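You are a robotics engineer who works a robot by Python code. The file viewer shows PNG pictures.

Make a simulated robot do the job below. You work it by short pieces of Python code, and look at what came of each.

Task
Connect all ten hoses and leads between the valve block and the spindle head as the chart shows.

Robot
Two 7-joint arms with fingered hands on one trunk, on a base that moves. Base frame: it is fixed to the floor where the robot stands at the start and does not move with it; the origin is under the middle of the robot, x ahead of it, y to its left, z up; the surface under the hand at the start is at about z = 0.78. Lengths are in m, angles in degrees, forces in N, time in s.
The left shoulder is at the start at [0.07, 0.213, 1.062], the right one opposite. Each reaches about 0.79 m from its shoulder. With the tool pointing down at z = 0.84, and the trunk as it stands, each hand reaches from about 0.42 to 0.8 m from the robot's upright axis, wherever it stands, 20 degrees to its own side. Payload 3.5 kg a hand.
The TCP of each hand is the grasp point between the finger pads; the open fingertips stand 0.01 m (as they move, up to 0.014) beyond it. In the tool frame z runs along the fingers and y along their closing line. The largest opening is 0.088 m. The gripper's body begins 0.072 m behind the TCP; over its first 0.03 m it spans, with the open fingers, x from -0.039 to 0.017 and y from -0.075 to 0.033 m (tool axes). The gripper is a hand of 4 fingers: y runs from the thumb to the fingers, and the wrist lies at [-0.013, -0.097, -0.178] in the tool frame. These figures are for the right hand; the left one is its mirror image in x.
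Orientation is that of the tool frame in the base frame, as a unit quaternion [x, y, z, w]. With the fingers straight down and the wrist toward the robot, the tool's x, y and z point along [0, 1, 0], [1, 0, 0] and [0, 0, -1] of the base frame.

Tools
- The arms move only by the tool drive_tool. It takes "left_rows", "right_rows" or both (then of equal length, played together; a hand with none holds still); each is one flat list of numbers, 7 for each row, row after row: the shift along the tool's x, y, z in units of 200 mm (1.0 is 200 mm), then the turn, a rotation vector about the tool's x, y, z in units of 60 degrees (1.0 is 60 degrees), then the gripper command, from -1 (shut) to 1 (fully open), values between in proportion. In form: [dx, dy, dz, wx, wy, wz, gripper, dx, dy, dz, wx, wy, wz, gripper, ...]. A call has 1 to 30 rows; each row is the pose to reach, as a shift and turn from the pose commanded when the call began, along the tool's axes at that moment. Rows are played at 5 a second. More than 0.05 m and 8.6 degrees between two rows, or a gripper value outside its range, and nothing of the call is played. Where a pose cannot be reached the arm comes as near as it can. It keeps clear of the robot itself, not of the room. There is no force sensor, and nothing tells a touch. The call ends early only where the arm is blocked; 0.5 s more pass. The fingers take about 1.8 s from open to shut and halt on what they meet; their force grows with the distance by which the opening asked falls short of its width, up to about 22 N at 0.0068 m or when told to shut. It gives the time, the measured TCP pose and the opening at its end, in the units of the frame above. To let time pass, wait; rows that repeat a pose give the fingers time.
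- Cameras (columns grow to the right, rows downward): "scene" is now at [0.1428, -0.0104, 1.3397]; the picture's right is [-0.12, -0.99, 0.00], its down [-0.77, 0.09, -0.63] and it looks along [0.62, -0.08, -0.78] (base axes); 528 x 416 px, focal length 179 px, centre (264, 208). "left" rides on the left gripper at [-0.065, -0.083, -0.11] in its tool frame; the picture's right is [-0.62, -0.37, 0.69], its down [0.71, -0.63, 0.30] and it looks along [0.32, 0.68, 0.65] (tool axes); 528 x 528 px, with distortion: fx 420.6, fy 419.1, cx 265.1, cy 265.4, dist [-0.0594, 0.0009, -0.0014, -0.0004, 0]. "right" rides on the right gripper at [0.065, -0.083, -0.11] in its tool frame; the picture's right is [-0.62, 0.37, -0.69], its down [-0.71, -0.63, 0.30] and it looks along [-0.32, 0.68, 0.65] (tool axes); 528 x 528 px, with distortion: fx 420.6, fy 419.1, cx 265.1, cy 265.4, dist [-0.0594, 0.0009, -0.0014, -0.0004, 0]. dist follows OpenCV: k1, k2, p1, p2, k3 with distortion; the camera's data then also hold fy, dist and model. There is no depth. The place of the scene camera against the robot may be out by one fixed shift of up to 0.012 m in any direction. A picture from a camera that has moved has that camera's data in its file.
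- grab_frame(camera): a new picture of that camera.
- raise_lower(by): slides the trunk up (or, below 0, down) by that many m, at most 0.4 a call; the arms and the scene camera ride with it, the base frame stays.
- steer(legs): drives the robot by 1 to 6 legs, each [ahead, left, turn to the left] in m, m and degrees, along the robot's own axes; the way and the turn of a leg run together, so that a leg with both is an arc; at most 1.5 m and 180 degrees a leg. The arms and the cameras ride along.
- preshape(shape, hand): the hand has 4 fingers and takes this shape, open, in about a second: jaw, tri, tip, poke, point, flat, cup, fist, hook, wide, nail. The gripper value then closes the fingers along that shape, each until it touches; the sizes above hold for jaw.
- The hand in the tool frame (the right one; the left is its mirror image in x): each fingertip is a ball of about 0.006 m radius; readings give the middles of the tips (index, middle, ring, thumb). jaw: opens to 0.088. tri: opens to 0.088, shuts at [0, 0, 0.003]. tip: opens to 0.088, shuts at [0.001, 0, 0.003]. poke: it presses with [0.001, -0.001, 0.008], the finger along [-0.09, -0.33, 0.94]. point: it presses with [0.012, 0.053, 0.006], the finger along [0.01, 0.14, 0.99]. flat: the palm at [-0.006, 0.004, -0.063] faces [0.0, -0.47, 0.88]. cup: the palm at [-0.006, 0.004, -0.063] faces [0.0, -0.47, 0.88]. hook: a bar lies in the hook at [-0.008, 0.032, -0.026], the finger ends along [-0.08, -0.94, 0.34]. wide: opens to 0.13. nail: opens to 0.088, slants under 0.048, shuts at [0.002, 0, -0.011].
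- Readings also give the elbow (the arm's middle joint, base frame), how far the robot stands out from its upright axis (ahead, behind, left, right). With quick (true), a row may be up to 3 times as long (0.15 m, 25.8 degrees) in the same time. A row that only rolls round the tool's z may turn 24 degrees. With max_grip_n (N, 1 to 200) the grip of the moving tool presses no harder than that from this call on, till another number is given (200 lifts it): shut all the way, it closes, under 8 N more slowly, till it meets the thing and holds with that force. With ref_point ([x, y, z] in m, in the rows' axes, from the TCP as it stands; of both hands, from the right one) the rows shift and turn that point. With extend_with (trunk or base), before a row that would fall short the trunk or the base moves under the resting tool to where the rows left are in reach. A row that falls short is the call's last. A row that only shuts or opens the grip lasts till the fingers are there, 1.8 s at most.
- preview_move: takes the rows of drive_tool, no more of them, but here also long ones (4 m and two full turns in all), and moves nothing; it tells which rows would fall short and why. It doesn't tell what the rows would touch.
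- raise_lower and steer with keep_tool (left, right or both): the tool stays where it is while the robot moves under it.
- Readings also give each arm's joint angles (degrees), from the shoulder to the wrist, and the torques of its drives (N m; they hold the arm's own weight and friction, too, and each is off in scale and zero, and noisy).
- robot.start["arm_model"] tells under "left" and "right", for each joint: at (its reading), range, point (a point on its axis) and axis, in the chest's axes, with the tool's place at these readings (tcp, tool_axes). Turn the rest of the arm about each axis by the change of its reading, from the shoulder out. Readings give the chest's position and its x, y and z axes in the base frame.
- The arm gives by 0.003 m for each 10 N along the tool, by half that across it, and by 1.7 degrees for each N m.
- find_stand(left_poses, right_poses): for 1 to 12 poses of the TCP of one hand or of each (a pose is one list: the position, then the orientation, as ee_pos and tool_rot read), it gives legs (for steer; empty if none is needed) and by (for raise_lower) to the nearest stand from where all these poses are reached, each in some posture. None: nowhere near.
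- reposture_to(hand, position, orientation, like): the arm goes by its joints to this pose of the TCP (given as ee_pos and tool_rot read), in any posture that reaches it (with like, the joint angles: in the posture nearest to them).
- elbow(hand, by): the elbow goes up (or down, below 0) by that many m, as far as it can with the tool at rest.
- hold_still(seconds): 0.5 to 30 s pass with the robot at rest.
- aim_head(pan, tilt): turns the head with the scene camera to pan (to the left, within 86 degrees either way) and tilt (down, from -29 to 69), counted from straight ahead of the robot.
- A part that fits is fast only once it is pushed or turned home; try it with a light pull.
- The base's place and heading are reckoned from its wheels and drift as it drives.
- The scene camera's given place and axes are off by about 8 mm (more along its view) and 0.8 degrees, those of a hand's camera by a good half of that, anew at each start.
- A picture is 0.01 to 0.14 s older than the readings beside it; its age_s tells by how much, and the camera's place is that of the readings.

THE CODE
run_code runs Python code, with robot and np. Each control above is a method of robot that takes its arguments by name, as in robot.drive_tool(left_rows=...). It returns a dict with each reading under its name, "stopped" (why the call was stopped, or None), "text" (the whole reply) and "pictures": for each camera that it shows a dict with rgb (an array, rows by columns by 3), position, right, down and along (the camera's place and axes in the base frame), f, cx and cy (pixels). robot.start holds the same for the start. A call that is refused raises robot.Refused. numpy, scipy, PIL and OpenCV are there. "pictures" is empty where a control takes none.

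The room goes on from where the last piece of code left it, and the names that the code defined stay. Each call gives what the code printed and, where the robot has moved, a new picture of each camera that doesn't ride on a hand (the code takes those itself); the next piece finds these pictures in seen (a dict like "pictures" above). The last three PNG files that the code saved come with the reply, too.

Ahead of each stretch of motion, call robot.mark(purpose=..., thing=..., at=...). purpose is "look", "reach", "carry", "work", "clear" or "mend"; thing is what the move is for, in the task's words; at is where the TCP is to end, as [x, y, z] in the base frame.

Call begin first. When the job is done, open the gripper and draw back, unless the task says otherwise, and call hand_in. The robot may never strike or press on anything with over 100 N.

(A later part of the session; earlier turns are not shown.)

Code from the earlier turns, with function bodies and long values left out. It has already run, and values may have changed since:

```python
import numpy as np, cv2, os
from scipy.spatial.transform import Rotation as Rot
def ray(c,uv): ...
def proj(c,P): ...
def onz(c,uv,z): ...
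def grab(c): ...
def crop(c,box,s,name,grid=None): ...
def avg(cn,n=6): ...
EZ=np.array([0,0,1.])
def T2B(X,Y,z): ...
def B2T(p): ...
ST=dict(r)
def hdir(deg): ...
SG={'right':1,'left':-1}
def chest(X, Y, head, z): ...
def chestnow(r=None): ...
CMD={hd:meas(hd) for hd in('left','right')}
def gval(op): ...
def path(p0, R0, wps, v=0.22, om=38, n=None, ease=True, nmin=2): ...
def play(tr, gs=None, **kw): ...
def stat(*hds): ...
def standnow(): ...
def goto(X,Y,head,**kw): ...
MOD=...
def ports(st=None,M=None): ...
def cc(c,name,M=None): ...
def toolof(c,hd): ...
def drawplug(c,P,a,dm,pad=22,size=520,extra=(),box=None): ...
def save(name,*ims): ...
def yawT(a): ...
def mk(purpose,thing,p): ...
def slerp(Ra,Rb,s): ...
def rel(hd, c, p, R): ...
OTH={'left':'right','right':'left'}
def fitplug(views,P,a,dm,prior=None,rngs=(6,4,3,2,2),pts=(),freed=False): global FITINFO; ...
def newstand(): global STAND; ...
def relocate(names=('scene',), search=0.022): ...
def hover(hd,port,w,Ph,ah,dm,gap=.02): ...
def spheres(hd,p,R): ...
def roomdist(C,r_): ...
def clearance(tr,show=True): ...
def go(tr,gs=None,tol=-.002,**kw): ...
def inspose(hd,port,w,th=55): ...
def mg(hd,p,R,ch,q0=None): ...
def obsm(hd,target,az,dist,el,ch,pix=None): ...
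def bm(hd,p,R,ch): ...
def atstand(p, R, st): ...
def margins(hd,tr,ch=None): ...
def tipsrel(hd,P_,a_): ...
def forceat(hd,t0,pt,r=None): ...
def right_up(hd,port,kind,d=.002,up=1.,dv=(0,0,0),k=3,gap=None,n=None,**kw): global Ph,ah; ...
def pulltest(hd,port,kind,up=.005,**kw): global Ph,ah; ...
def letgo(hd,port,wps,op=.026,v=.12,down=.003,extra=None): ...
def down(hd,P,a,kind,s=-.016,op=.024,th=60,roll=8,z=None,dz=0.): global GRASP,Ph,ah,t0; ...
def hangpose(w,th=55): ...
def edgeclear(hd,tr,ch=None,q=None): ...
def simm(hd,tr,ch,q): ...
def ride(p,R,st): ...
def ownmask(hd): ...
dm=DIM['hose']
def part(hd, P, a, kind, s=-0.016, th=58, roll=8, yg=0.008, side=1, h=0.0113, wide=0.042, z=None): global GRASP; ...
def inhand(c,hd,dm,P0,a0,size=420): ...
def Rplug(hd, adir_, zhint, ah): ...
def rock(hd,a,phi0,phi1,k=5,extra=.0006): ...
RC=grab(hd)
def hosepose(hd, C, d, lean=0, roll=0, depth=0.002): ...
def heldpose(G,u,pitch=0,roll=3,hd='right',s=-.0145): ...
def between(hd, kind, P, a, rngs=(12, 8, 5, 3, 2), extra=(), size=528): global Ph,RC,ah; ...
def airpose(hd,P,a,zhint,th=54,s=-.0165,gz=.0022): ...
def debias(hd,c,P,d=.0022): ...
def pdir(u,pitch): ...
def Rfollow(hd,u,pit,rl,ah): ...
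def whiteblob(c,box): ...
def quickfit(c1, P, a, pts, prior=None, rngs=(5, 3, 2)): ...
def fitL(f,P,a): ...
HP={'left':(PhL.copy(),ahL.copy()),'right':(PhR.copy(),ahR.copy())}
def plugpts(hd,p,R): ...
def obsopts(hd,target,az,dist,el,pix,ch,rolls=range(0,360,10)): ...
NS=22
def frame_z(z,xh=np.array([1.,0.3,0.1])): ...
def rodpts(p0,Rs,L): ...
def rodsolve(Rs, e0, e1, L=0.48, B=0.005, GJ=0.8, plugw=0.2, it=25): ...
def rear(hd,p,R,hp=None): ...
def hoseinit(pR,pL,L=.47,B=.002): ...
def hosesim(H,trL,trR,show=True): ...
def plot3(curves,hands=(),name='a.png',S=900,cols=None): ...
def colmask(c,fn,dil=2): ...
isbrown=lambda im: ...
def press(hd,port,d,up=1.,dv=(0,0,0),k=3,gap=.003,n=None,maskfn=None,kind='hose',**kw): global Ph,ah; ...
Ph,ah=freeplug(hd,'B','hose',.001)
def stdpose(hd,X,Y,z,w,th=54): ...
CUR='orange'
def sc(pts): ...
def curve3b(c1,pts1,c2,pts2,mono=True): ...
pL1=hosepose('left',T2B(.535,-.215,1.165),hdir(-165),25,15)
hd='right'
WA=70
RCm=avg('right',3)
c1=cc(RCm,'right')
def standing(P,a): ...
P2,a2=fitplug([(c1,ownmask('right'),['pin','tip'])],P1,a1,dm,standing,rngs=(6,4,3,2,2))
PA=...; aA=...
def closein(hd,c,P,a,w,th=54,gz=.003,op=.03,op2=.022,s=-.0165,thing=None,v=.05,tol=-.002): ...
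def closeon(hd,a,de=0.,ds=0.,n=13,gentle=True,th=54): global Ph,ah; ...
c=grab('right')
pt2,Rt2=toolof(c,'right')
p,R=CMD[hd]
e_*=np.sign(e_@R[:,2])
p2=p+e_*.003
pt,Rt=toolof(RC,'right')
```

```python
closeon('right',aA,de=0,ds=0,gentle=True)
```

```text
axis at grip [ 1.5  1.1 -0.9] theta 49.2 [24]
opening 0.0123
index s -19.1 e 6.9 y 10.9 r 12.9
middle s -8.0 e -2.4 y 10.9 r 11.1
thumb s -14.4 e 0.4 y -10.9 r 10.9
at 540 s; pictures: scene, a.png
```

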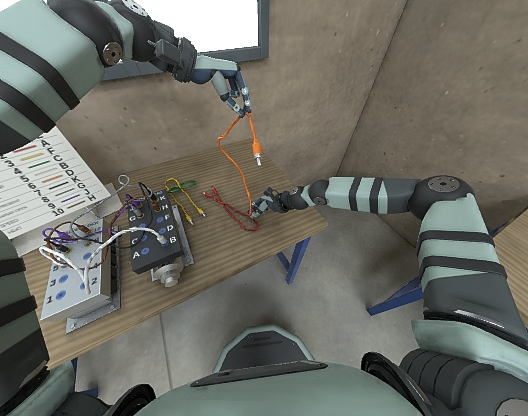

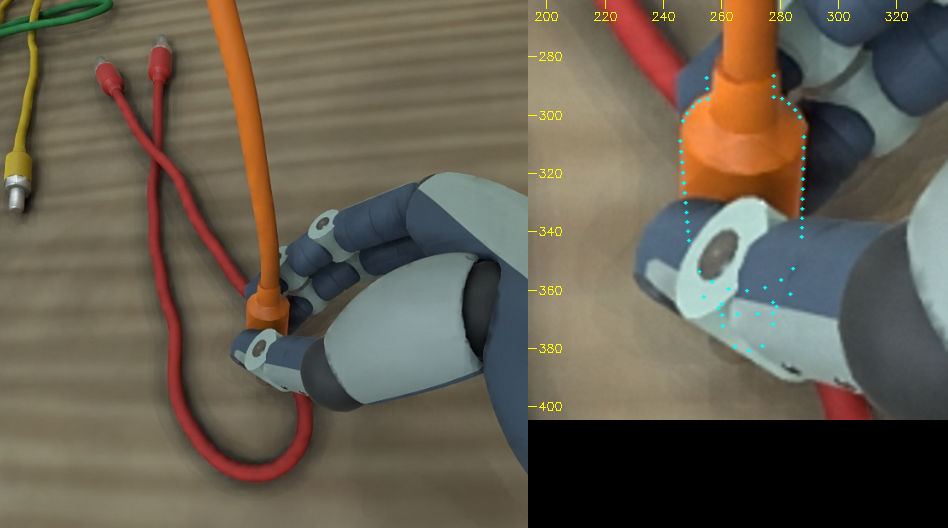

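```python
from scipy.optimize import minimize
def rod2(Rs,e0,e1,L,B,om0,GJ=.8,plugw=.2):
    ds=L/NS;Rr=Rot.from_matrix(Rs);k0=B/ds*np.array([1,1,GJ]);F0=Rot.from_matrix(e0[1]);F1=[Rot.from_matrix(e1[1])] if e1 is not None else []
    n=NS+len(F1);k=np.tile(k0,(n,1));k[0]*=2
    if F1:k[-1]*=2
    wgt=ds*(NS-np.arange(NS)-.5)
    def fg(x):
        R_=Rr*Rot.from_rotvec(x.reshape(-1,3));M=R_.as_matrix();P=rodpts(e0[0],M,L)
        Al=Rot.concatenate([F0,R_]+F1);om=(Al[:-1].inv()*Al[1:]).as_rotvec();d_=om-om0[:n]
        m=k*d_;E=.5*(m*d_).sum();c_=.5*np.cross(om,m);c2=np.cross(om,c_)/6;mp=m-c_+c2;mm=m+c_+c2
        g=mp[:NS].copy();g[:n-1]-=mm[1:]
        E+=ds*((P[1:,2]+P[:-1,2])/2).sum();f=np.outer(wgt,EZ)
        if e1 is None:E+=plugw*P[-1,2];f=f+plugw*EZ
        else:d=P[-1]-e1[0];E+=.5*800*d@d;f=f+800*d
        g+=ds*np.cross([0,0,1.],np.einsum('nji,nj->ni',M,f));g=g-.5*np.cross(x.reshape(-1,3),g)
        return E,g.ravel(),m
    for rep in range(6):
        s=minimize(lambda x:fg(x)[:2],np.zeros(NS*3),jac=True,method='L-BFGS-B',options=dict(maxiter=80,gtol=1e-6,ftol=1e-12))
        m=fg(s.x)[2];Rr=Rr*Rot.from_rotvec(s.x.reshape(-1,3))
        if np.abs(s.x).max()<.01:break
    M=Rr.as_matrix();return M,rodpts(e0[0],M,L),e0[1]@m[0],(None if e1 is None else -e1[1]@m[-1])
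def kink(L,sk,ang,wd=.03):
    s=np.arange(NS+1)*L/NS;w=np.exp(-.5*((s-sk)/wd)**2);om=np.zeros((NS+1,3));om[:,1]=w/w.sum()*np.radians(ang);return om   # bends toward the frame's x
pR,pL=CMD['right'],CMD['left'];pr,dr=rear('right',*pR)
FLc=np.array([[0,1.,0],[0,0,-1],[-1,0,0]]).T;print(np.linalg.det(FLc))
eL=(pL[0]+pL[1]@[0,-.002,.003],pL[1]@FLc)
obsH=np.array([(x/4+180-.5,y/4+80-.5) for x,y in[(215,190),(175,230),(155,240),(160,272),(190,310),(228,352),(248,400),(265,460)]])
SC=avg('scene',3);cs=cc(SC,'scene');res_=[]
for B in(.0007,.0015,.003):
  for ang in(90,130,170):
    F1=eL[1];Rs=np.array([F1]*NS)
    # start from the free hanging shape seen from the pinch, then reverse
    Fs=F1@np.diag([1,-1,-1]);R2,PP,_,_=rod2(np.array([Fs]*NS),(eL[0],Fs),None,.435,B,kink(.435,.17,ang));Rs=R2[::-1]@np.diag([1,-1,-1])
    F0=Rot.align_vectors([dr],[Rs[0][:,2]])[0].as_matrix()@Rs[0]
    Rs,PP,m0,m1=rod2(Rs,(pr,F0),eL,.435,B,kink(.435,.265,ang))
    uv=proj(cs,PP);uv=np.array([np.interp(np.linspace(0,NS,200),range(NS+1),uv[:,j]) for j in(0,1)]).T
    e=np.linalg.norm(obsH[:,None]-uv[None],axis=2).min(1).mean();res_.append((e,B,ang,Rs,F0,PP));print(B,ang,round(e,1),'n_alpha az',round(yawT(F0[:,0])),(m0*1e3).round())
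A=crop(SC,(180,80,340,260),4,None,20)
for n,(e,B,ang,Rs,F0,PP) in enumerate(sorted(res_,key=lambda r:r[0])[:3]):
    for u in proj(cs,PP):cv2.circle(A,(int((u[0]-179.5)*4),int((u[1]-79.5)*4)),2,[(0,255,255),(0,255,0),(255,255,255)][n],-1)
save('a.png',A)
```

```text
1.0
0.0007 90 2.1 n_alpha az -72 [ 3.  9. -1.]
0.0007 130 3.1 n_alpha az -75 [ 2.  6. -2.]
0.0007 170 3.3 n_alpha az -78 [ 2.  4. -2.]
0.0015 90 3.9 n_alpha az -82 [ 1. 12. -2.]
0.0015 130 4.1 n_alpha az -91 [ 0.  9. -3.]
0.0015 170 3.4 n_alpha az -106 [-0.  6. -3.]
0.003 90 3.7 n_alpha az -95 [-0. 20. -3.]
0.003 130 3.3 n_alpha az -115 [-1. 14. -3.]
0.003 170 3.2 n_alpha az -151 [-1.  8. -2.]
at 540 s; pictures: a.png
```

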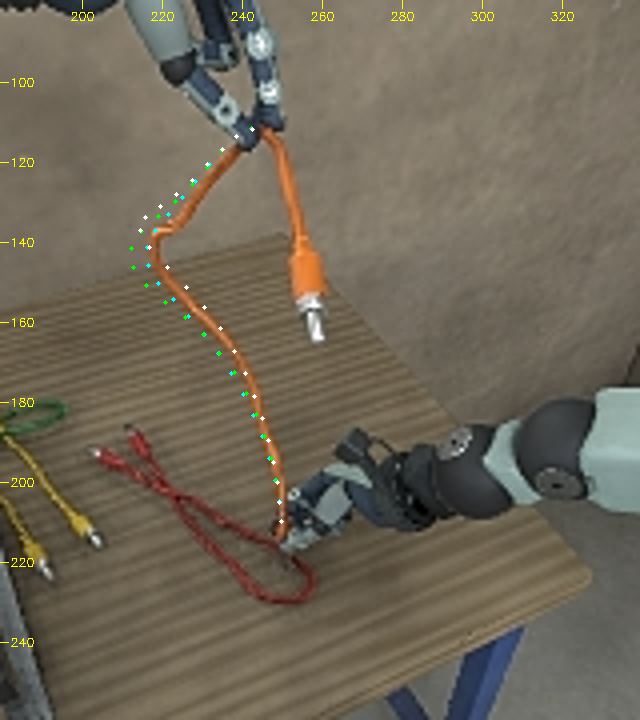

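```python
def hinit(hA,pA,eB,L,sk,B=.001,ang=110):
    pr,dr=rear(hA,*pA);Fs=eB[1]@np.diag([1,-1,-1]);R2,PP,_,_=rod2(np.array([Fs]*NS),(eB[0],Fs),None,L,B,kink(L,L-sk,ang));Rs=R2[::-1]@np.diag([1,-1,-1])
    F0=Rot.align_vectors([dr],[Rs[0][:,2]])[0].as_matrix()@Rs[0];om=kink(L,sk,ang);Rs,PP,m0,m1=rod2(Rs,(pr,F0),eB,L,B,om)
    return dict(Rs=Rs,fA=pA[1].T@F0,L=L,B=B,om=om,PP=PP,hA=hA,hpA=HP[hA])
def hsim(H,trA,trB,endB,show=True,nshow=8):
    H=dict(H);out=[];N=max(len(trA),len(trB));log=[];hA=H['hA']
    for i in range(N):
        pA=trA[min(i,len(trA)-1)];pB=trB[min(i,len(trB)-1)]
        H['Rs'],PP,m0,m1=rod2(H['Rs'],(rear(hA,*pA,H['hpA'])[0],pA[1]@H['fA']),endB(pB),H['L'],H['B'],H['om']);d=[]
        for hd_,pp,sl in((hA,pA,slice(1,None)),(OTH[hA],pB,slice(0,-2))):
            C,r_=spheres(hd_,*pp);d.append((np.linalg.norm(PP[sl,None]-C[None],axis=2)-r_).min()-.0035)
        out.append(PP);log.append((i,(pA[1].T@m0*1e3).round().astype(int).tolist(),(pB[1].T@m1*1e3).round().astype(int).tolist(),[round(v*1e3) for v in d],'span %.2f zmin %.2f'%(np.linalg.norm(PP[0]-PP[-1]),PP[:,2].min())))
    if show:
        for l in log[::max(1,N//nshow)]+[log[-1]]:print(l)
    H['PP']=PP;return H,out
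endL=lambda pL:(pL[0]+pL[1]@[0,-.002,.003],pL[1]@FLc)
HO=hinit('right',CMD['right'],endL(CMD['left']),.435,.265)
Pp=ports()
for st in[(-.116,.2,0),(-.1,.28,8),(-.08,.3,12),(-.12,.3,5),(-.06,.33,15)]:
    ch=chest(*st,1.06)
    print(st,'R6',[bm('right',*inspose('right','6',w,49),ch) for w in(30,45,60)],'Lobs6',[obsm('left',Pp['6'],az,.33,38,ch) for az in(110,125,140)],'RD',bm('right',*inspose('right','D',90,50),ch),'LobsD',[obsm('left',Pp['D'],az,.3,30,ch) for az in(135,150,165)],'Rhand',[bm('right',*stdpose('right',.47,.0,.98,w),ch) for w in(20,40,60)])
```

```text
(-0.116, 0.2, 0) R6 [10, 19, 26] Lobs6 [49, 56, 53] RD 60 LobsD [49, 41, 31] Rhand [24, 25, 30]
(-0.1, 0.28, 8) R6 [21, 36, 51] Lobs6 [54, 62, 54] RD 55 LobsD [38, 30, 15] Rhand [16, 18, 27]
(-0.08, 0.3, 12) R6 [22, 38, 40] Lobs6 [55, 57, 53] RD 51 LobsD [31, 23, 7] Rhand [8, 13, 24]
(-0.12, 0.3, 5) R6 [23, 39, 48] Lobs6 [54, 62, 54] RD 56 LobsD [37, 29, 14] Rhand [23, 26, 36]
(-0.06, 0.33, 15) R6 [24, 31, 31] Lobs6 [47, 52, 47] RD 49 LobsD [24, 15, 3] Rhand [4, 12, 24]
at 540 s; pictures: none, as the robot has not moved
```

```python
def tail(pL,Lf=.095,B=.001):
    e=endL(pL);Rs,PP,_,_=rod2(np.array([e[1]]*NS),e,None,Lf+.02,B,np.zeros((NS+1,3)));d=Rs[-1][:,2];return np.vstack([PP[::3],PP[-1]+d*.017,PP[-1]+d*.033]),d
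T_,d_=tail(CMD['left']);print(proj(cs,T_[-3:]),B2T(d_))
ST3=(-.12,.3,5);ch3=chest(*ST3,1.06);Q=Pp['6']+[0,0,.015]
o=obsopts('left',Q,128,.33,38,(395,260),ch3,rolls=range(0,360,15))
for k,(p,R) in enumerate(o):
    m=bm('left',p,R,ch3)
    if m>25:print(k,m,B2T(p).round(3),'x',B2T(R[:,0]).round(2),'y',B2T(R[:,1]).round(2),'beta tip',B2T(tail((p,R))[0][-1]).round(3))
```

```text
[[267.944  148.8497]
 [272.0794 158.8693]
 [274.9884 165.9177]] [-0.6735 -0.0961 -0.7329]
0 50 [0.467 0.421 0.95 ] x [-0.38  0.36 -0.85] y [ 0.92  0.17 -0.34] beta tip [0.564 0.327 0.935]
1 56 [0.478 0.428 0.952] x [-0.18  0.51 -0.84] y [ 0.98  0.05 -0.17] beta tip [0.52  0.299 0.935]
2 57 [0.489 0.432 0.957] x [ 0.05  0.62 -0.78] y [ 1.   -0.1  -0.01] beta tip [0.477 0.298 0.927]
3 56 [0.5   0.434 0.964] x [ 0.27  0.69 -0.67] y [ 0.96 -0.26  0.12] beta tip [0.45  0.312 0.917]
4 53 [0.51  0.433 0.972] x [ 0.48  0.7  -0.52] y [ 0.87 -0.43  0.23] beta tip [0.438 0.33  0.909]
5 48 [0.518 0.429 0.982] x [ 0.67  0.67 -0.34] y [ 0.75 -0.6   0.29] beta tip [0.434 0.347 0.902]
6 44 [0.523 0.423 0.992] x [ 0.8   0.58 -0.14] y [ 0.59 -0.74  0.32] beta tip [0.435 0.361 0.897]
7 41 [0.526 0.415 1.002] x [0.89 0.44 0.07] y [ 0.41 -0.86  0.3 ] beta tip [0.438 0.373 0.895]
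8 38 [0.525 0.406 1.011] x [0.93 0.28 0.26] y [ 0.22 -0.95  0.23] beta tip [0.443 0.383 0.893]
9 35 [0.522 0.396 1.019] x [0.9  0.08 0.43] y [ 0.03 -0.99  0.13] beta tip [0.448 0.391 0.892]
10 32 [0.516 0.386 1.024] x [ 0.81 -0.12  0.57] y [-0.14 -0.99 -0.01] beta tip [0.453 0.397 0.892]
11 30 [0.508 0.376 1.027] x [ 0.68 -0.32  0.66] y [-0.28 -0.94 -0.17] beta tip [0.458 0.403 0.891]
12 31 [0.498 0.368 1.028] x [ 0.5  -0.5   0.71] y [-0.39 -0.86 -0.34] beta tip [0.463 0.408 0.891]
13 28 [0.487 0.362 1.026] x [ 0.29 -0.65  0.7 ] y [-0.45 -0.74 -0.51] beta tip [0.468 0.413 0.89 ]
16 28 [0.455 0.357 1.005] x [-0.37 -0.85  0.37] y [-0.34 -0.25 -0.91] beta tip [0.49  0.429 0.886]
17 39 [0.447 0.361 0.996] x [-0.55 -0.81  0.19] y [-0.21 -0.09 -0.97] beta tip [0.501 0.433 0.886]
18 36 [0.442 0.366 0.986] x [-0.69 -0.72 -0.01] y [-0.05  0.06 -1.  ] beta tip [0.514 0.437 0.887]
19 35 [0.439 0.374 0.976] x [-0.78 -0.59 -0.21] y [ 0.13  0.18 -0.98] beta tip [0.529 0.438 0.891]
20 35 [0.44  0.384 0.967] x [-0.81 -0.42 -0.4 ] y [ 0.32  0.26 -0.91] beta tip [0.546 0.435 0.897]
21 36 [0.443 0.394 0.959] x [-0.78 -0.23 -0.58] y [ 0.5   0.31 -0.81] beta tip [0.564 0.426 0.905]
22 40 [0.449 0.404 0.954] x [-0.7  -0.03 -0.71] y [ 0.67  0.31 -0.67] beta tip [0.579 0.405 0.916]
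23 44 [0.457 0.413 0.95 ] x [-0.56  0.17 -0.81] y [ 0.82  0.26 -0.51] beta tip [0.583 0.371 0.928]
at 540 s; pictures: none, as the robot has not moved
```

```python
W6=50
o=obsopts('left',Q,128,.36,42,(395,260),ch3,rolls=range(0,360,10));pLo=min(o,key=lambda pr:np.linalg.norm(pr[1][:,0]-T2B(.9,.4,0)));print(B2T(pLo[0]),B2T(pLo[1][:,0]),B2T(pLo[1][:,1]),bm('left',*pLo,ch3))
pRh=hover('right','6',W6,*HP['right'],dm,.02)
aR=(T2B(.49,.21,1.07),pRh[1]);aL_=(T2B(.44,.40,1.25),slerp(ride(*CMD['left'],ST3)[1],pLo[1],.5))
nR=atstand(*aR,ST3);nL=atstand(*aL_,ST3);print(B2T(nR[0]),B2T(nL[0]))
trR=path(*CMD['right'],[(CMD['right'][0]+[0,0,.05],CMD['right'][1]),nR],n=14);trL=path(*CMD['left'],[nL],n=14)
print(margins('right',trR),margins('left',trL));clearance({'left':trL,'right':trR})
H1,out1=hsim(HO,trR,trL,endL,nshow=4)
s0=np.array(standnow()[:3]);sts=[s0+(np.array(ST3)-s0)*f for f in np.linspace(0,1,7)]
H2,out2=hsim(H1,[ride(*nR,s) for s in sts],[ride(*nL,s) for s in sts],endL,show=False)
tR2=path(*aR,[(pRh[0]+[0,0,.12],pRh[1]),pRh],n=14);tL2=path(*aL_,[pLo],n=14)
H3,out3=hsim(H2,tR2,tL2,endL,nshow=5)
plot3(out1[::4]+out2[::2]+out3[::4]+[out3[-1]],[('left',*tL2[-1]),('right',*tR2[-1])])
```

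```text
[0.5179 0.4234 1.0337] [0.9104 0.4024 0.0958] [ 0.3747 -0.9005  0.2207] 38
[ 0.5213 -0.3555  1.0676] [ 0.5637 -0.1638  1.2478]
[49, 47, 45, 41, 38, 35, 34, 33, 33, 31, 29, 26, 25, 25] [40, 40, 39, 38, 37, 37, 36, 35, 34, 34, 33, 33, 33, 33]
rows 14 near: {'r-table': (20, 0)}
(0, [2, -3, 8], [5, -7, -6], [27, 31], 'span 0.32 zmin 0.84')
(3, [3, -6, 11], [6, -4, -6], [27, 31], 'span 0.27 zmin 0.91')
(6, [2, -11, 10], [5, -4, -7], [27, 31], 'span 0.23 zmin 0.98')
(9, [-2, -17, 4], [4, -8, -8], [28, 30], 'span 0.21 zmin 1.04')
(12, [-7, -19, -5], [4, -14, -4], [29, 30], 'span 0.25 zmin 1.09')
(13, [-8, -19, -6], [4, -15, -4], [29, 30], 'span 0.25 zmin 1.09')
(0, [-8, -18, -6], [3, -14, -4], [29, 30], 'span 0.25 zmin 1.09')
(2, [-8, -18, -6], [3, -12, -8], [29, 30], 'span 0.22 zmin 1.08')
(4, [-9, -18, -5], [2, -11, -10], [29, 30], 'span 0.20 zmin 1.07')
(6, [-9, -18, -5], [2, -12, -11], [29, 29], 'span 0.19 zmin 1.04')
(8, [-8, -19, -4], [2, -12, -10], [29, 30], 'span 0.18 zmin 1.01')
(10, [-8, -20, -3], [2, -12, -10], [29, 30], 'span 0.18 zmin 0.97')
(12, [-7, -20, -2], [3, -13, -9], [29, 30], 'span 0.18 zmin 0.94')
(13, [-7, -20, -2], [3, -13, -9], [29, 30], 'span 0.18 zmin 0.93')
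at 540 s; pictures: a.png
```

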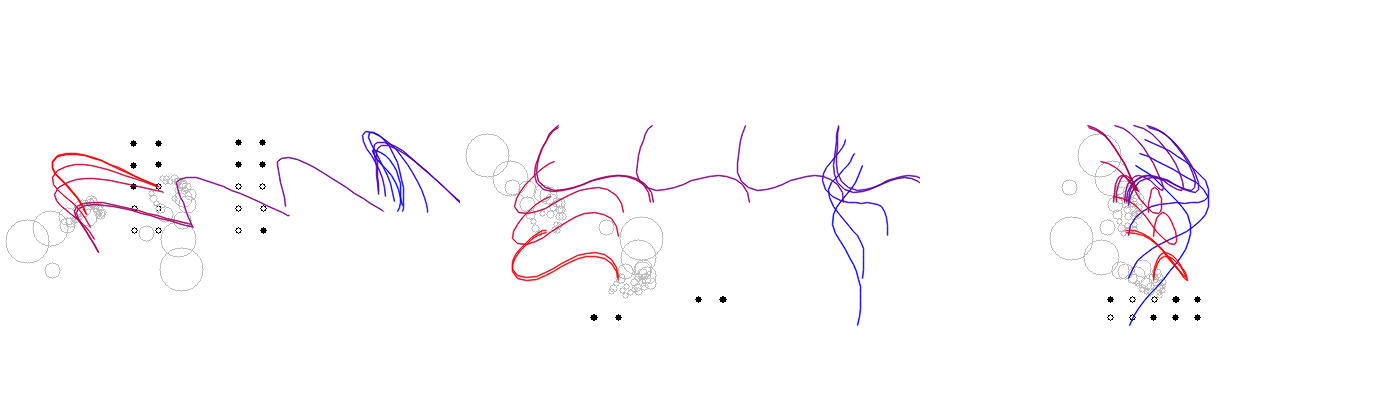

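```python
mk('carry','orange hose to port 6',nR[0])
r=go({'left':trL,'right':trR});print(r['left_opening'],r['right_opening'])
c=grab('right');Ph,ah,im=inhand(c,'right',dm,*HP['right']);tipsrel('right',Ph,ah)
assert r['right_opening']>.008
mk('carry','orange hose to port 6',aR[0]);r=goto(*ST3);newstand();print(r['stopped']);relocate(('scene','right'));stat()
LC=grab('left');RCm=grab('right');save('a.png',LC['rgb'],RCm['rgb'])
```

```text
rows 14 near: {'r-table': (20, 0)}
0.0 0.0116
axis at grip [ 1.   0.7 -1.5] theta 50.1 [27]
index s -19.4 e 7.6 y 10.6 r 13.1
middle s -8.2 e -2.4 y 10.3 r 10.6
thumb s -14.4 e 1.2 y -10.4 r 10.5
None
stand [-0.117  0.306  4.8    1.06 ] offset [-5.7 -1.7  0.1  0.1  0.1  1.2] [['2'], ['3', 'A']] res 0.6
left T [0.4481 0.4015 1.2463] err mm [0. 0. 0.] deg 0.0 open 0.0 q [137.7, 12.2, 53.1, 37.5, 15.3, -78.0, -52.2] elb [0.14 0.58 1.26]
right T [0.4968 0.2101 1.0674] err mm [0. 0. 0.] deg 0.0 open 0.0115 q [135.4, 36.1, 65.5, 106.8, 61.7, 18.7, 41.5] elb [ 0.17 -0.04  1.23]
at 566 s; pictures: scene, a.png
```

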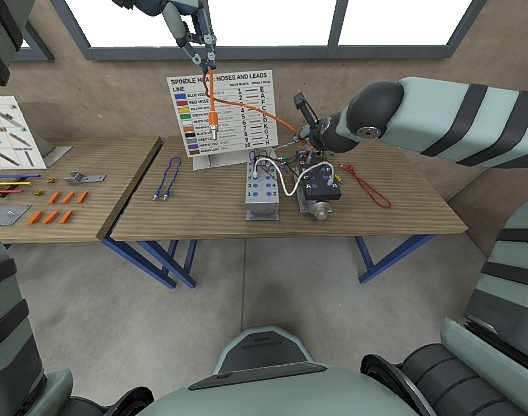

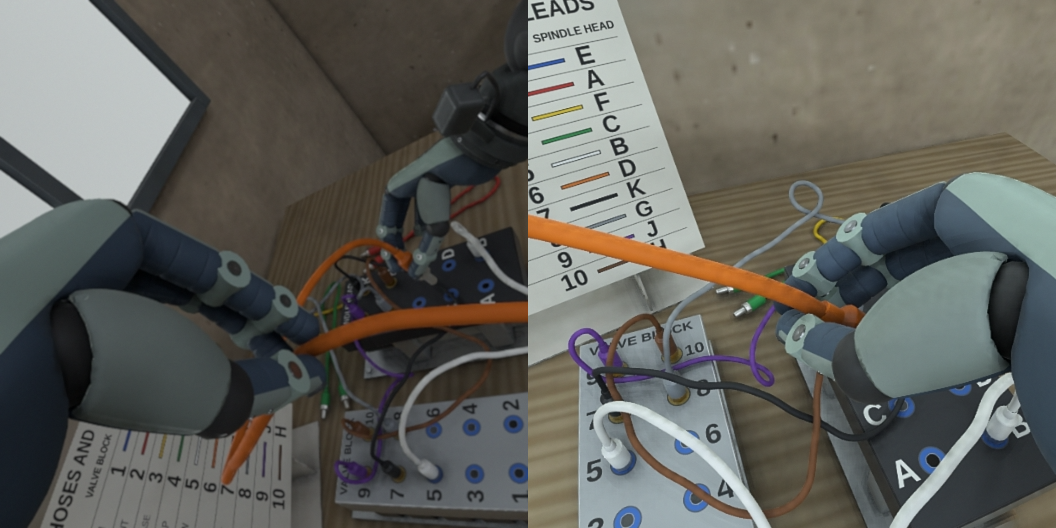

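```python
LC=avg('left',2);RCm=grab('right');print(ST['right_fingertips'],ST['right_opening'])
save('a.png',crop(LC,(350,210,450,310),6,None,10),crop(RCm,(230,240,380,390),4,None,20))
print(r['text'][:400])
```

```text
[[0.0077, 0.0091, 0.0019], [-0.0079, 0.0114, 0.0018], [-0.0218, -0.0042, -0.0547], [-0.0011, -0.0097, 0.0018]] 0.0115
time_s: 560.5
left_ee_pos: [0.5476, 0.2491, 1.2463]
left_tool_rot: [0.982, 0.112, -0.066, 0.14]
left_opening: 0.0
left_shape: tri
left_fingertips: [[-0.0092, 0.0054, 0.0037], [0.0044, 0.0037, 0.0036], [0.0212, -0.003, -0.0553], [-0.0024, -0.0093, 0.003]]
left_joint angles: [137.7, 12.2, 53.1, 37.5, 15.3, -78.0, -52.2]
left_joint torques: [13.34, -0.11, 2.52, -4.41, -0.68, 0.18, 0.07]
left_elbow: [
at 566 s; pictures: a.png
```

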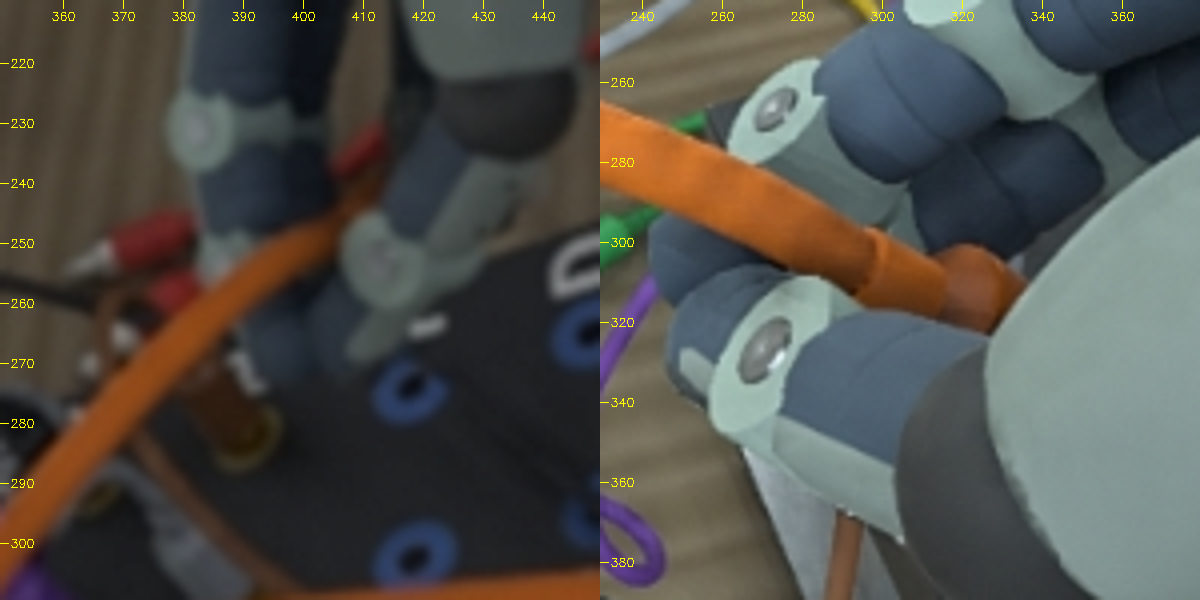

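```python
def hang(eB,L,sk,B=.001,ang=110):
    Fs=eB[1]@np.diag([1,-1,-1]);R2,PP,_,_=rod2(np.array([Fs]*NS),(eB[0],Fs),None,L,B,kink(L,L-sk,ang));d=R2[-1][:,2];return PP,PP[-1]+d*.053,d
PP,tp,d=hang(endL(pL1),.435,.265);print('check',B2T(tp),B2T(d))
ch=chestnow()
for yt in(-50,-65,-80):
  for lean,roll in((25,15),(35,15),(35,0)):
    pl=hosepose('left',T2B(.4,.47,1.2),hdir(yt-90),lean,roll);PP,tp,d=hang(endL(pl),.435,.265);pl=(pl[0]+T2B(.43,.475,.781)-tp,pl[1]);print(yt,lean,roll,B2T(pl[0]).round(3),B2T(d).round(2),bm('left',*pl,ch),mg('left',*pl,ch))
for X,Y in((.42,.47),(.45,.48)):print([(bm('right',*stdpose('right',X,Y,.815,w),ch),{k:round(v*1e3) for k,v in roomdist(*spheres('right',*stdpose('right',X,Y,.815,w))).items() if v<.04}) for w in(30,45,60,75)])
```

```text
check [ 0.5821 -0.2196  0.6937] [ 0.0065 -0.0226 -0.9997]
-50 25 15 [0.386 0.46  1.254] [ 0.02 -0.02 -1.  ] 31 27
-50 35 15 [0.39  0.466 1.257] [ 0.02 -0.02 -1.  ] 29 29
-50 35 0 [0.397 0.461 1.256] [ 0.01 -0.02 -1.  ] -99 -99
-65 25 15 [0.383 0.472 1.254] [ 0.01 -0.02 -1.  ] 17 17
-65 35 15 [0.389 0.476 1.257] [ 0.01 -0.02 -1.  ] -99 -99
-65 35 0 [0.394 0.47  1.256] [ 0.01 -0.02 -1.  ] -99 -99
-80 25 15 [0.384 0.484 1.254] [ 0.   -0.02 -1.  ] -99 -99
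-80 35 15 [0.391 0.487 1.257] [ 0.   -0.02 -1.  ] -99 -99
-80 35 0 [0.394 0.48  1.256] [ 0.   -0.02 -1.  ] -99 -99
[(13, {'table': 19}), (22, {'table': 19}), (27, {'valve': 38, 'table': 19}), (33, {'valve': 30, 'table': 19})]
[(11, {'table': 19}), (18, {'table': 19}), (25, {'valve': 38, 'table': 19}), (31, {'valve': 32, 'table': 19})]
at 566 s; pictures: none, as the robot has not moved
```

```python
pl=hosepose('left',T2B(.385,.47,1.205),hdir(-45-90),25,20);print(bm('left',*pl,ch))
pr_=stdpose('right',.415,.49,.855,80);pr2=stdpose('right',.405,.435,.83,80)
trR=path(*CMD['right'],[(T2B(.43,.37,1.02),slerp(CMD['right'][1],pr_[1],.5)),pr_],v=.2);trL=path(*CMD['left'],[pl],n=len(trR))
t2=path(*pr_,[pr2],n=6)
print(margins('right',trR+t2),margins('left',trL))
mk('mend','orange hose plug, set on its pin',pr2[0])
r=go({'left':trL,'right':trR+[pr_]*2+t2},{'right':[-1]*len(trR)+[gval(.025),gval(.04)]+[gval(.04)]*4+[gval(.032)]})
LC=grab('left');RCm=grab('right');SC=grab('scene');save('a.png',RCm['rgb'],crop(SC,(130,40,330,260),2.4,None,20))
```

```text
31
[25, 25, 26, 27, 28, 30, 32, 35, 34, 33, 33, 33, 34, 36, 38, 40, 38, 38] [33, 32, 30, 30, 29, 30, 31, 32, 33, 33, 34, 34]
rows 20 near: {'r-valve': (8, 19)}
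at 575 s; pictures: scene, a.png
```

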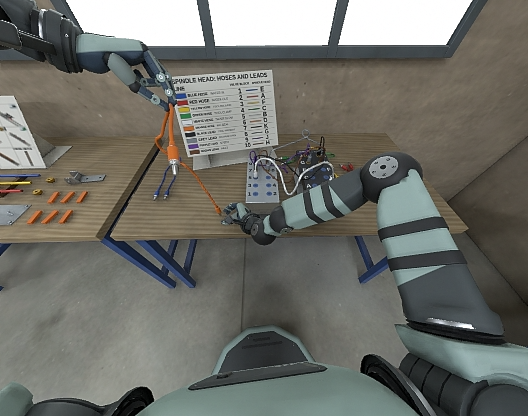

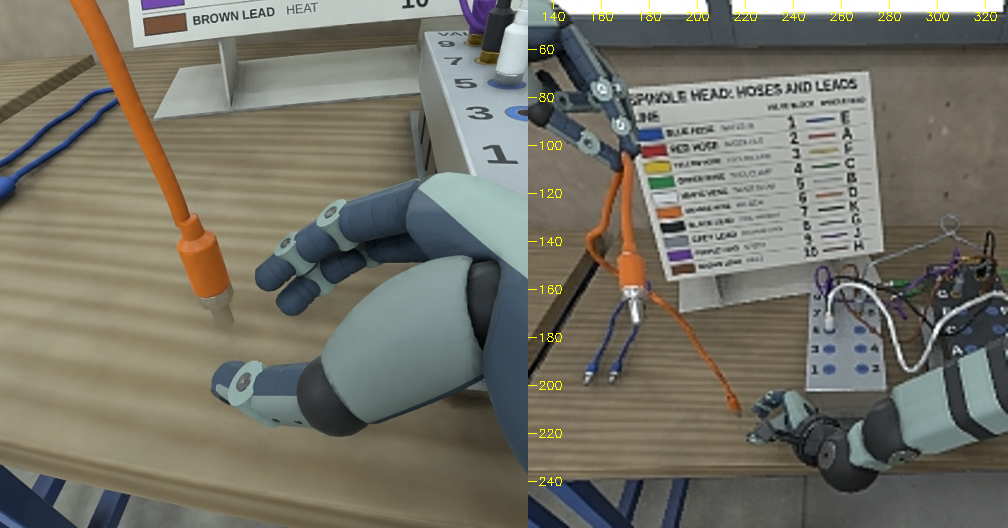

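```python
RCm=avg('right',3);SC=avg('scene',3);c1=cc(RCm,'right');cs=cc(SC,'scene')
tp=onz(c1,(225,321),.785);a0=T2B(0,-.2,-1);a0/=np.linalg.norm(a0)
P1,a1=quickfit(c1,tp-a0*.0125,a0,[(-.0275,(196,242)),(-.006,(212,286)),(.0125,(225,321))])
P2,a2=fitplug([(c1,ownmask('right'),['pin','tip'])],P1,a1,dm,standing,rngs=(6,4,3,2,2),pts=[(c1,.0125,np.array([225.,321.]),1.)]);print(B2T(P2),B2T(a2),FITINFO)
P3,a3=fitplug([(c1,ownmask('right'),['pin','tip'])],P1,a1,dm,None,rngs=(6,4,3,2,2),pts=[(c1,.0125,np.array([225.,321.]),1.)]);print(B2T(P3),B2T(a3),FITINFO)
save('a.png',drawplug(c1,P2,a2,dm,20,500),drawplug(c1,P3,a3,dm,20,500),drawplug(cs,P2,a2,dm,10,400))
```

```text
[0.4491 0.4743 0.7961] [-0.3901 -0.323  -0.8623] [28]
[0.444  0.4718 0.8018] [-0.3772 -0.3069 -0.8738] [32]
at 581 s; pictures: a.png
```

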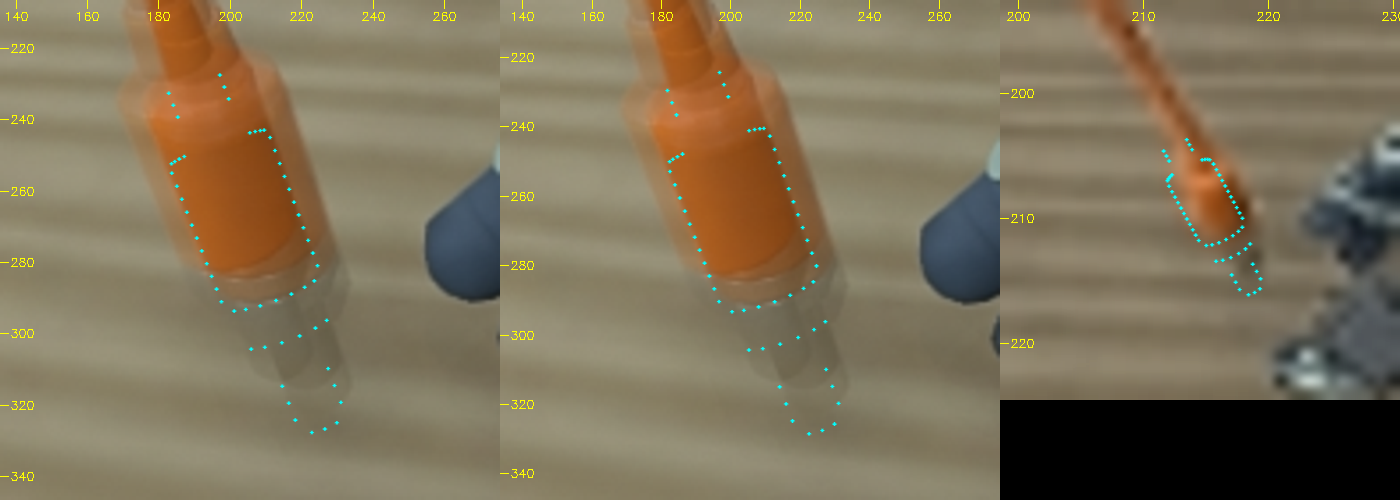

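```python
RCm=grab('right');c1=cc(RCm,'right')
def blob(c,fn,near,minA=150):
    im=c['rgb'].astype(float);m=fn(im).astype(np.uint8);m=cv2.morphologyEx(m,cv2.MORPH_OPEN,np.ones((3,3),np.uint8));dt=cv2.distanceTransform(m,cv2.DIST_L2,5)
    yy,xx=np.mgrid[:m.shape[0],:m.shape[1]];sc_=dt-.02*np.hypot(xx-near[0],yy-near[1]);k=np.unravel_index(sc_.argmax(),m.shape);r_=dt[k]
    sel=(dt>.8*r_)&(np.hypot(xx-k[1],yy-k[0])<2.2*r_);return np.array([xx[sel].mean(),yy[sel].mean()]),r_
isorange=lambda im:(im[...,0]>im[...,1]*1.45)&(im[...,1]>im[...,2]*1.35)&(im[...,0]>70)
def fitair(c1,hd,fn,near,a0,prior=None,show=None):
    u,r_=blob(c1,fn,near);o,v=ray(c1,u);C=o+v/(v@c1['along'])*420*.0072/r_;P0=C+a0*.0165
    P,a=fitplug([(c1,ownmask(hd),['pin','tip','nut'])],P0,a0,dm,prior or (lambda P,a:(a-a0)/.15),rngs=(8,6,4,3,2,2));return P,a
P3,a3=fitair(c1,'right',isorange,(205,265),T2B(0,-.15,-.99));print(B2T(P3),B2T(a3),FITINFO,'tip over table',(P3+a3*.0164)[2]-MOD['zt'])
save('a.png',drawplug(c1,P3,a3,dm,20,500))
```

```text
[0.432  0.4675 0.8273] [ 0.0865 -0.0321 -0.9957] [43] tip over table 0.02979142999846429
at 581 s; pictures: a.png
```

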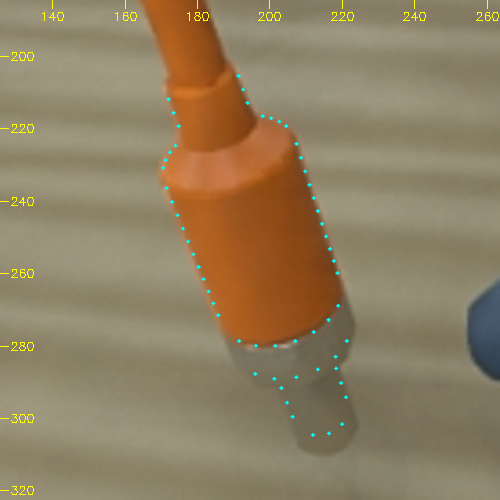

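```python
p,R=CMD['left'];p2=p+T2B(-.008,.004,-.033);mk('mend','orange hose plug, set on its pin',p2)
tr=path(p,R,[(p2,R)],n=6);r=play({'left':tr+[tr[-1]]*2})
R1=grab('right');RCm=grab('right');c1=cc(RCm,'right')
P3,a3=fitair(c1,'right',isorange,(220,320),-EZ);print(B2T(P3),B2T(a3),FITINFO,'tip over table',(P3+a3*.0164)[2]-MOD['zt'])
PA,aA=fitplug([(c1,ownmask('right'),['pin','tip','nut'])],P3,a3,dm,standing,rngs=(3,2,2));print(B2T(PA),B2T(aA),FITINFO,np.abs(R1['rgb'].astype(float)-RCm['rgb']).max(2).__gt__(40).sum())
save('a.png',RCm['rgb'],drawplug(c1,P3,a3,dm,20,450),drawplug(c1,PA,aA,dm,20,450))
```

```text
[0.4216 0.4703 0.7961] [ 0.0273 -0.0564 -0.998 ] [43] tip over table -0.0015025944068374208
[0.421  0.47   0.7974] [ 0.0616 -0.0321 -0.9976] [43] 0
at 583 s; pictures: scene, a.png
```

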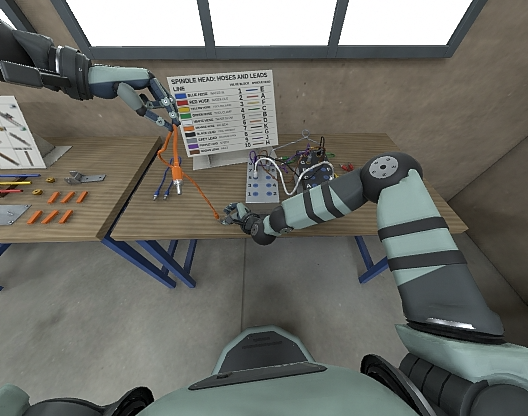

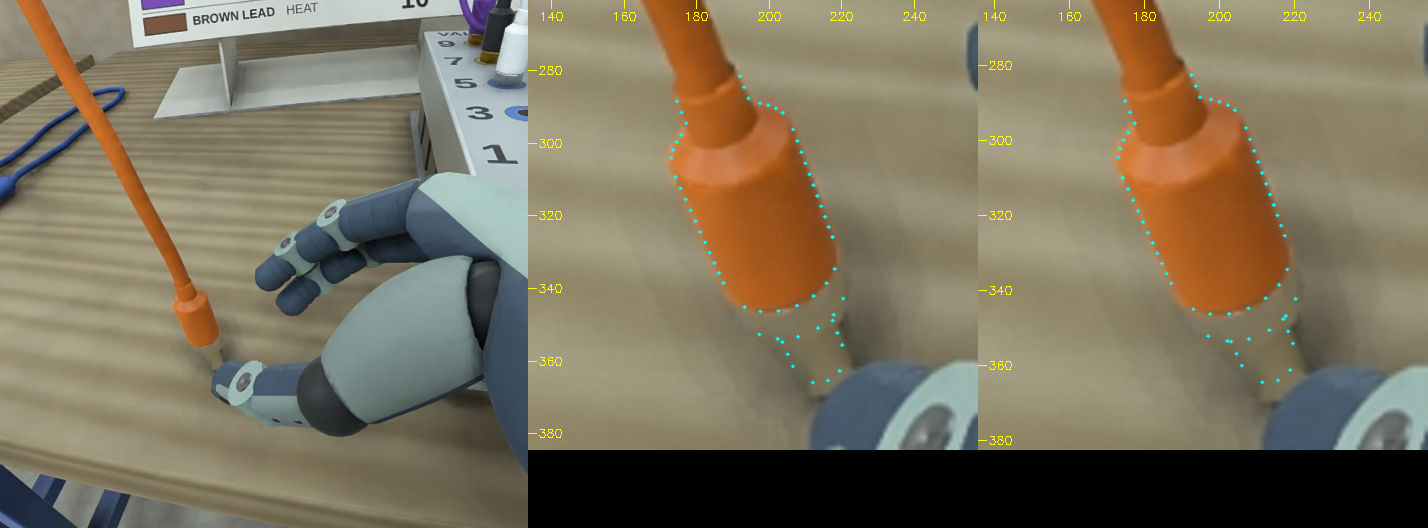

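```python
PA,aA=fitplug([(c1,ownmask('right'),['pin','tip','nut'])],PA,aA,dm,standing,rngs=(3,2,2),pts=[(c1,.0125,np.array([217.,364.]),.6)]);print(B2T(PA),B2T(aA))
WA=80;hd='right'
P4,a4=closein('right',RCm,PA,aA,WA,th=50,gz=.003,s=-.016)
pt,Rt=toolof(RC,'right');print('by the earlier fit:');tipsrel('right',Rt.T@(PA-pt),Rt.T@aA)
```

```text
[0.4192 0.4685 0.7969] [-0.1047 -0.158  -0.9819]
rows 7 near: {'r-valve': (7, 0), 'r-table': (17, 6)}
right T [0.4207 0.4701 0.8151] err mm [-1.7  0.7  1.3] deg 0.28 open 0.0223 q [107.3, -0.8, 55.1, 91.5, 32.6, 27.7, 30.0] elb [0.25 0.15 1.13]
moved [ 2.8 -2.1  0.6] theta 47.2 ay 0.01 [33]
index s -20.2 e 7.3 y 16.7 r 18.3
middle s -9.2 e -2.6 y 15.5 r 15.7
thumb s -15.8 e 1.4 y -15.8 r 15.9
by the earlier fit:
index s -21.1 e 4.6 y 19.6 r 20.2
middle s -9.7 e -4.7 y 18.5 r 19.1
thumb s -16.3 e -1.0 y -12.9 r 12.9
at 585 s; pictures: scene, a.png
```

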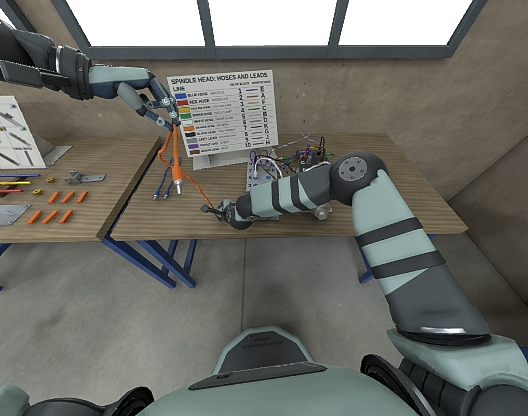

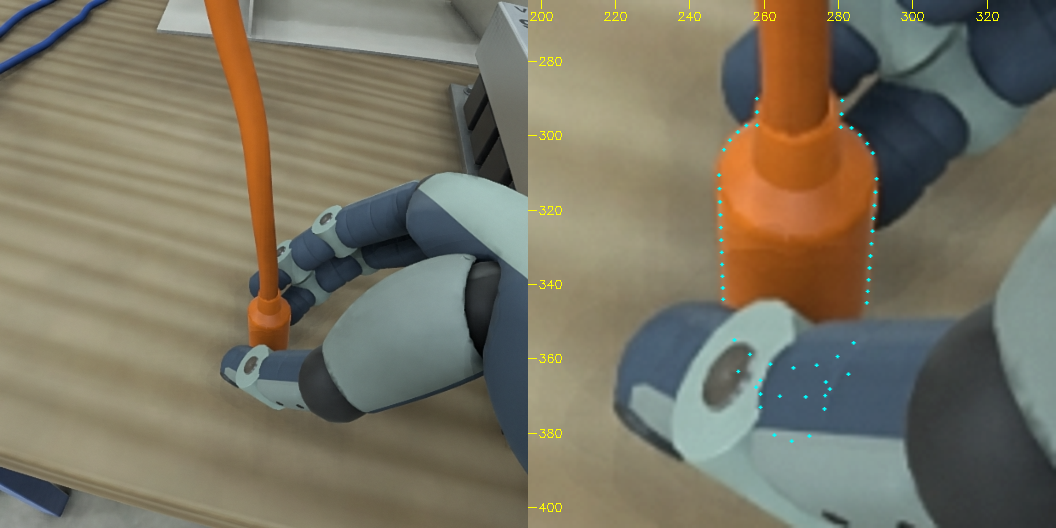

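```python
closeon('right',aA,de=-.0013,ds=0,gentle=True,n=15,th=48)
```

```text
axis at grip [ 1.9 -0.6  1.5] theta 47.1 [26]
opening 0.0082
index s -19.3 e 4.7 y 10.2 r 11.3
middle s -10.6 e -5.0 y 10.1 r 11.2
thumb s -16.0 e -0.8 y -10.1 r 10.1
at 587 s; pictures: scene, a.png
```

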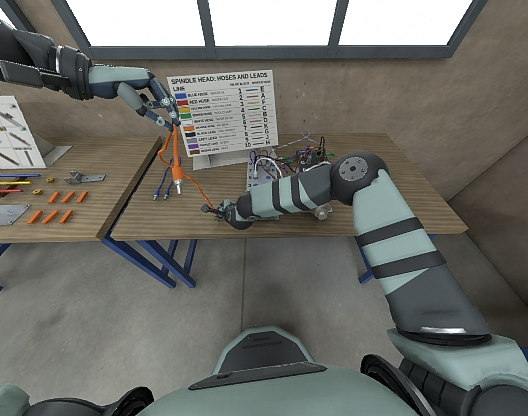

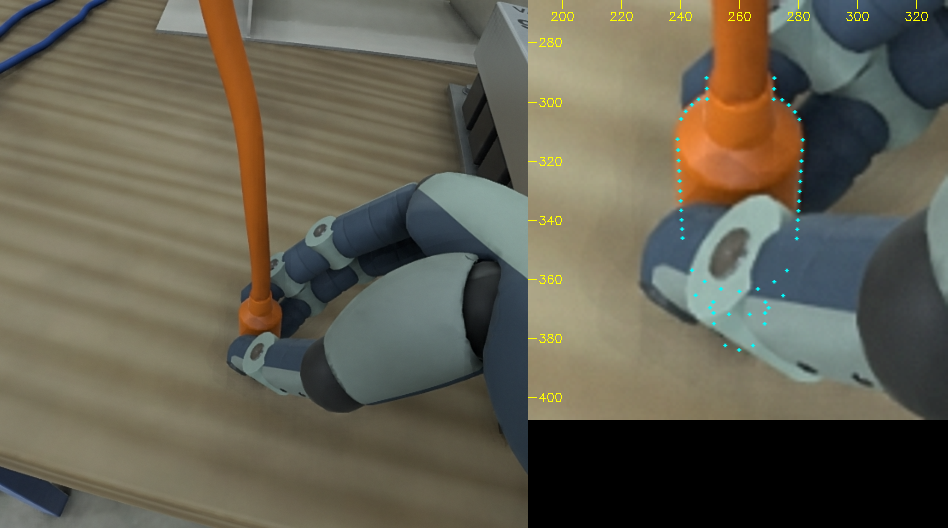

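```python
ch=chestnow();Q=ports()['6']+[0,0,.015];W6=50
HO=hinit('right',CMD['right'],endL(CMD['left']),.425,.255,B=.0012,ang=140);print('n alpha',round(yawT((CMD['right'][1]@HO['fA'])[:,0])))
pRh=hover('right','6',W6,*HP['right'],dm,.02);cands=[]
for az in(110,135):
  for dist,el in((.42,52),(.46,58),(.42,62)):
    for pix in((420,330),(400,420)):
        o=obsopts('left',Q,az,dist,el,pix,ch,rolls=range(0,360,20))
        for p,R in o:
            yt=yawT(R[:,1])
            if -90<yt<0 and R[2,2]<0:
                m=mg('left',p,R,ch)
                if m>20:cands.append((az,dist,el,pix,p,R,m))
print(len(cands));tR=path(*CMD['right'],[(T2B(.45,.42,1.0),CMD['right'][1]),(pRh[0]+[0,0,.12],pRh[1]),pRh],n=6,ease=False)[::4]+[pRh]
out_=[]
for az,dist,el,pix,p,R,m in cands:
    tl=[(CMD['left'][0]+[0,0,.12],CMD['left'][1]),(p+[0,0,.1],slerp(CMD['left'][1],R,.6)),(p,R)];trr=[(T2B(.45,.42,.95),CMD['right'][1]),(pRh[0]+[0,0,.1],pRh[1]),pRh]
    H=dict(HO)
    for pa,pb in zip(trr,tl):H['Rs'],PP,m0,m1=rod2(H['Rs'],(rear('right',*pa)[0],pa[1]@H['fA']),endL(pb),H['L'],H['B'],H['om'])
    mt=pRh[1].T@m0*1e3;out_.append((np.linalg.norm(mt),az,dist,el,pix,B2T(p).round(3),round(yawT(R[:,1])),R[2,0].round(2),m,mt.round(),p,R))
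out_.sort(key=lambda a:a[0])
for o in out_[:16]:print(o[1:10])
```

```text
n alpha -52
24
(135, 0.42, 52, (400, 420), array([0.471, 0.366, 1.12 ]), -81, np.float64(0.02), 35, array([ -7., -12.,  -1.]))
(135, 0.42, 52, (420, 330), array([0.485, 0.379, 1.121]), -86, np.float64(0.25), 31, array([ -7., -12.,  -1.]))
(135, 0.46, 58, (400, 420), array([0.492, 0.383, 1.165]), -50, np.float64(-0.31), 35, array([ -8., -12.,  -5.]))
(135, 0.42, 52, (400, 420), array([0.483, 0.378, 1.12 ]), -62, np.float64(-0.17), 42, array([ -8., -13.,  -3.]))
(135, 0.42, 62, (400, 420), array([0.522, 0.362, 1.136]), -40, np.float64(-0.4), 27, array([ -8., -14.,  -3.]))
(135, 0.42, 52, (420, 330), array([0.492, 0.394, 1.117]), -69, np.float64(0.07), 36, array([ -8., -14.,  -3.]))
(135, 0.46, 58, (420, 330), array([0.498, 0.406, 1.158]), -51, np.float64(-0.15), 30, array([ -9., -14.,  -6.]))
(135, 0.46, 58, (400, 420), array([0.496, 0.398, 1.16 ]), -30, np.float64(-0.48), 42, array([-10., -13.,  -7.]))
(135, 0.42, 52, (400, 420), array([0.491, 0.392, 1.116]), -42, np.float64(-0.37), 46, array([-10., -15.,  -6.]))
(135, 0.42, 62, (400, 420), array([0.524, 0.378, 1.131]), -21, np.float64(-0.54), 38, array([-10., -15.,  -6.]))
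(135, 0.42, 62, (420, 330), array([0.523, 0.39 , 1.126]), -36, np.float64(-0.29), 25, array([-10., -16.,  -6.]))
(135, 0.42, 52, (420, 330), array([0.495, 0.409, 1.11 ]), -51, np.float64(-0.14), 41, array([-10., -16.,  -6.]))
(135, 0.46, 58, (420, 330), array([0.494, 0.42 , 1.15 ]), -32, np.float64(-0.33), 37, array([-11., -15.,  -9.]))
(135, 0.46, 58, (400, 420), array([0.496, 0.412, 1.153]), -11, np.float64(-0.63), 42, array([-11., -14., -10.]))
(135, 0.42, 62, (400, 420), array([0.52 , 0.392, 1.124]), -2, np.float64(-0.65), 43, array([-12., -15.,  -9.]))
(135, 0.42, 52, (400, 420), array([0.494, 0.406, 1.11 ]), -22, np.float64(-0.56), 48, array([-12., -16.,  -9.]))
at 587 s; pictures: none, as the robot has not moved
```

```python
pLo=out_[3][10:12]
pRa=(pRh[0]+[0,0,.11],pRh[1]);pLa=(pLo[0]+T2B(.01,-.03,.15),slerp(CMD['left'][1],pLo[1],.5))
trR=path(*CMD['right'],[(T2B(.42,.46,.9),CMD['right'][1]),(T2B(.47,.38,1.02),slerp(CMD['right'][1],pRh[1],.6)),pRa],v=.17);n=len(trR)
trL=path(*CMD['left'],[(CMD['left'][0]+T2B(.01,-.01,.05),CMD['left'][1]),(T2B(.44,.41,1.27),slerp(CMD['left'][1],pLa[1],.6)),pLa],n=n)
print(margins('right',trR),margins('left',trL));H1,o1=hsim(HO,trR,trL,endL,nshow=5)
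mk('carry','orange hose to port 6',pRa[0]);r=go({'left':trL,'right':trR});stat()
LC=grab('left');RCm=grab('right');save('a.png',LC['rgb'],RCm['rgb'])
Ph,ah,im=inhand(RCm,'right',dm,*HP['right']);tipsrel('right',Ph,ah)
```

```text
[27, 29, 29, 30, 29, 30, 30, 29, 29, 29, 30, 31, 33, 33] [33, 34, 33, 32, 31, 31, 31, 33, 33, 24, -99, -99, -99, -99]
(0, [-1, -5, 3], [6, -10, -12], [28, 29], 'span 0.34 zmin 0.84')
(2, [-1, -6, 4], [6, -6, -12], [28, 29], 'span 0.31 zmin 0.90')
(4, [-1, -8, 5], [7, -2, -12], [28, 29], 'span 0.28 zmin 0.96')
(6, [-2, -11, 5], [7, 0, -12], [28, 28], 'span 0.24 zmin 1.02')
(8, [-3, -12, 4], [6, 0, -12], [28, 29], 'span 0.23 zmin 1.04')
(10, [-4, -12, 2], [6, -2, -13], [28, 29], 'span 0.24 zmin 1.04')
(12, [-6, -12, -1], [5, -5, -14], [28, 28], 'span 0.25 zmin 1.04')
(13, [-6, -11, -2], [5, -5, -14], [28, 28], 'span 0.25 zmin 1.04')
rows 14 near: {'r-valve': (30, 0), 'r-table': (27, 0)}
left hand would fall short: row 11, 12, 13, 14 (row 11: the arm is stretched; short by 0.004 m and 0.0 degrees; the last pose is in reach with the trunk moved by 0.05 m; with extend_with the robot looks for a place from which the rows are in reach)
left fingertips at the last pose, as now bent (base frame): [[0.565, 0.176, 1.271], [0.578, 0.18, 1.267], [0.601, 0.214, 1.313], [0.568, 0.191, 1.265]]
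right fingertips at the last pose, as now bent (base frame): [[0.637, 0.09, 1.026], [0.629, 0.083, 1.016], [0.578, 0.07, 1.044], [0.621, 0.103, 1.022]]
Traceback (most recent call last):
  File "code328", line 6, in <module>
    mk('carry','orange hose to port 6',pRa[0]);r=go({'left':trL,'right':trR});stat()
                                                 ~~^^^^^^^^^^^^^^^^^^^^^^^^^^
  File "code55", line 33, in go
    if not preview(tr): raise RuntimeError('out of reach')
                        ^^^^^^^^^^^^^^^^^^^^^^^^^^^^^^^^^^
RuntimeError: out of reach
at 587 s; pictures: scene
```

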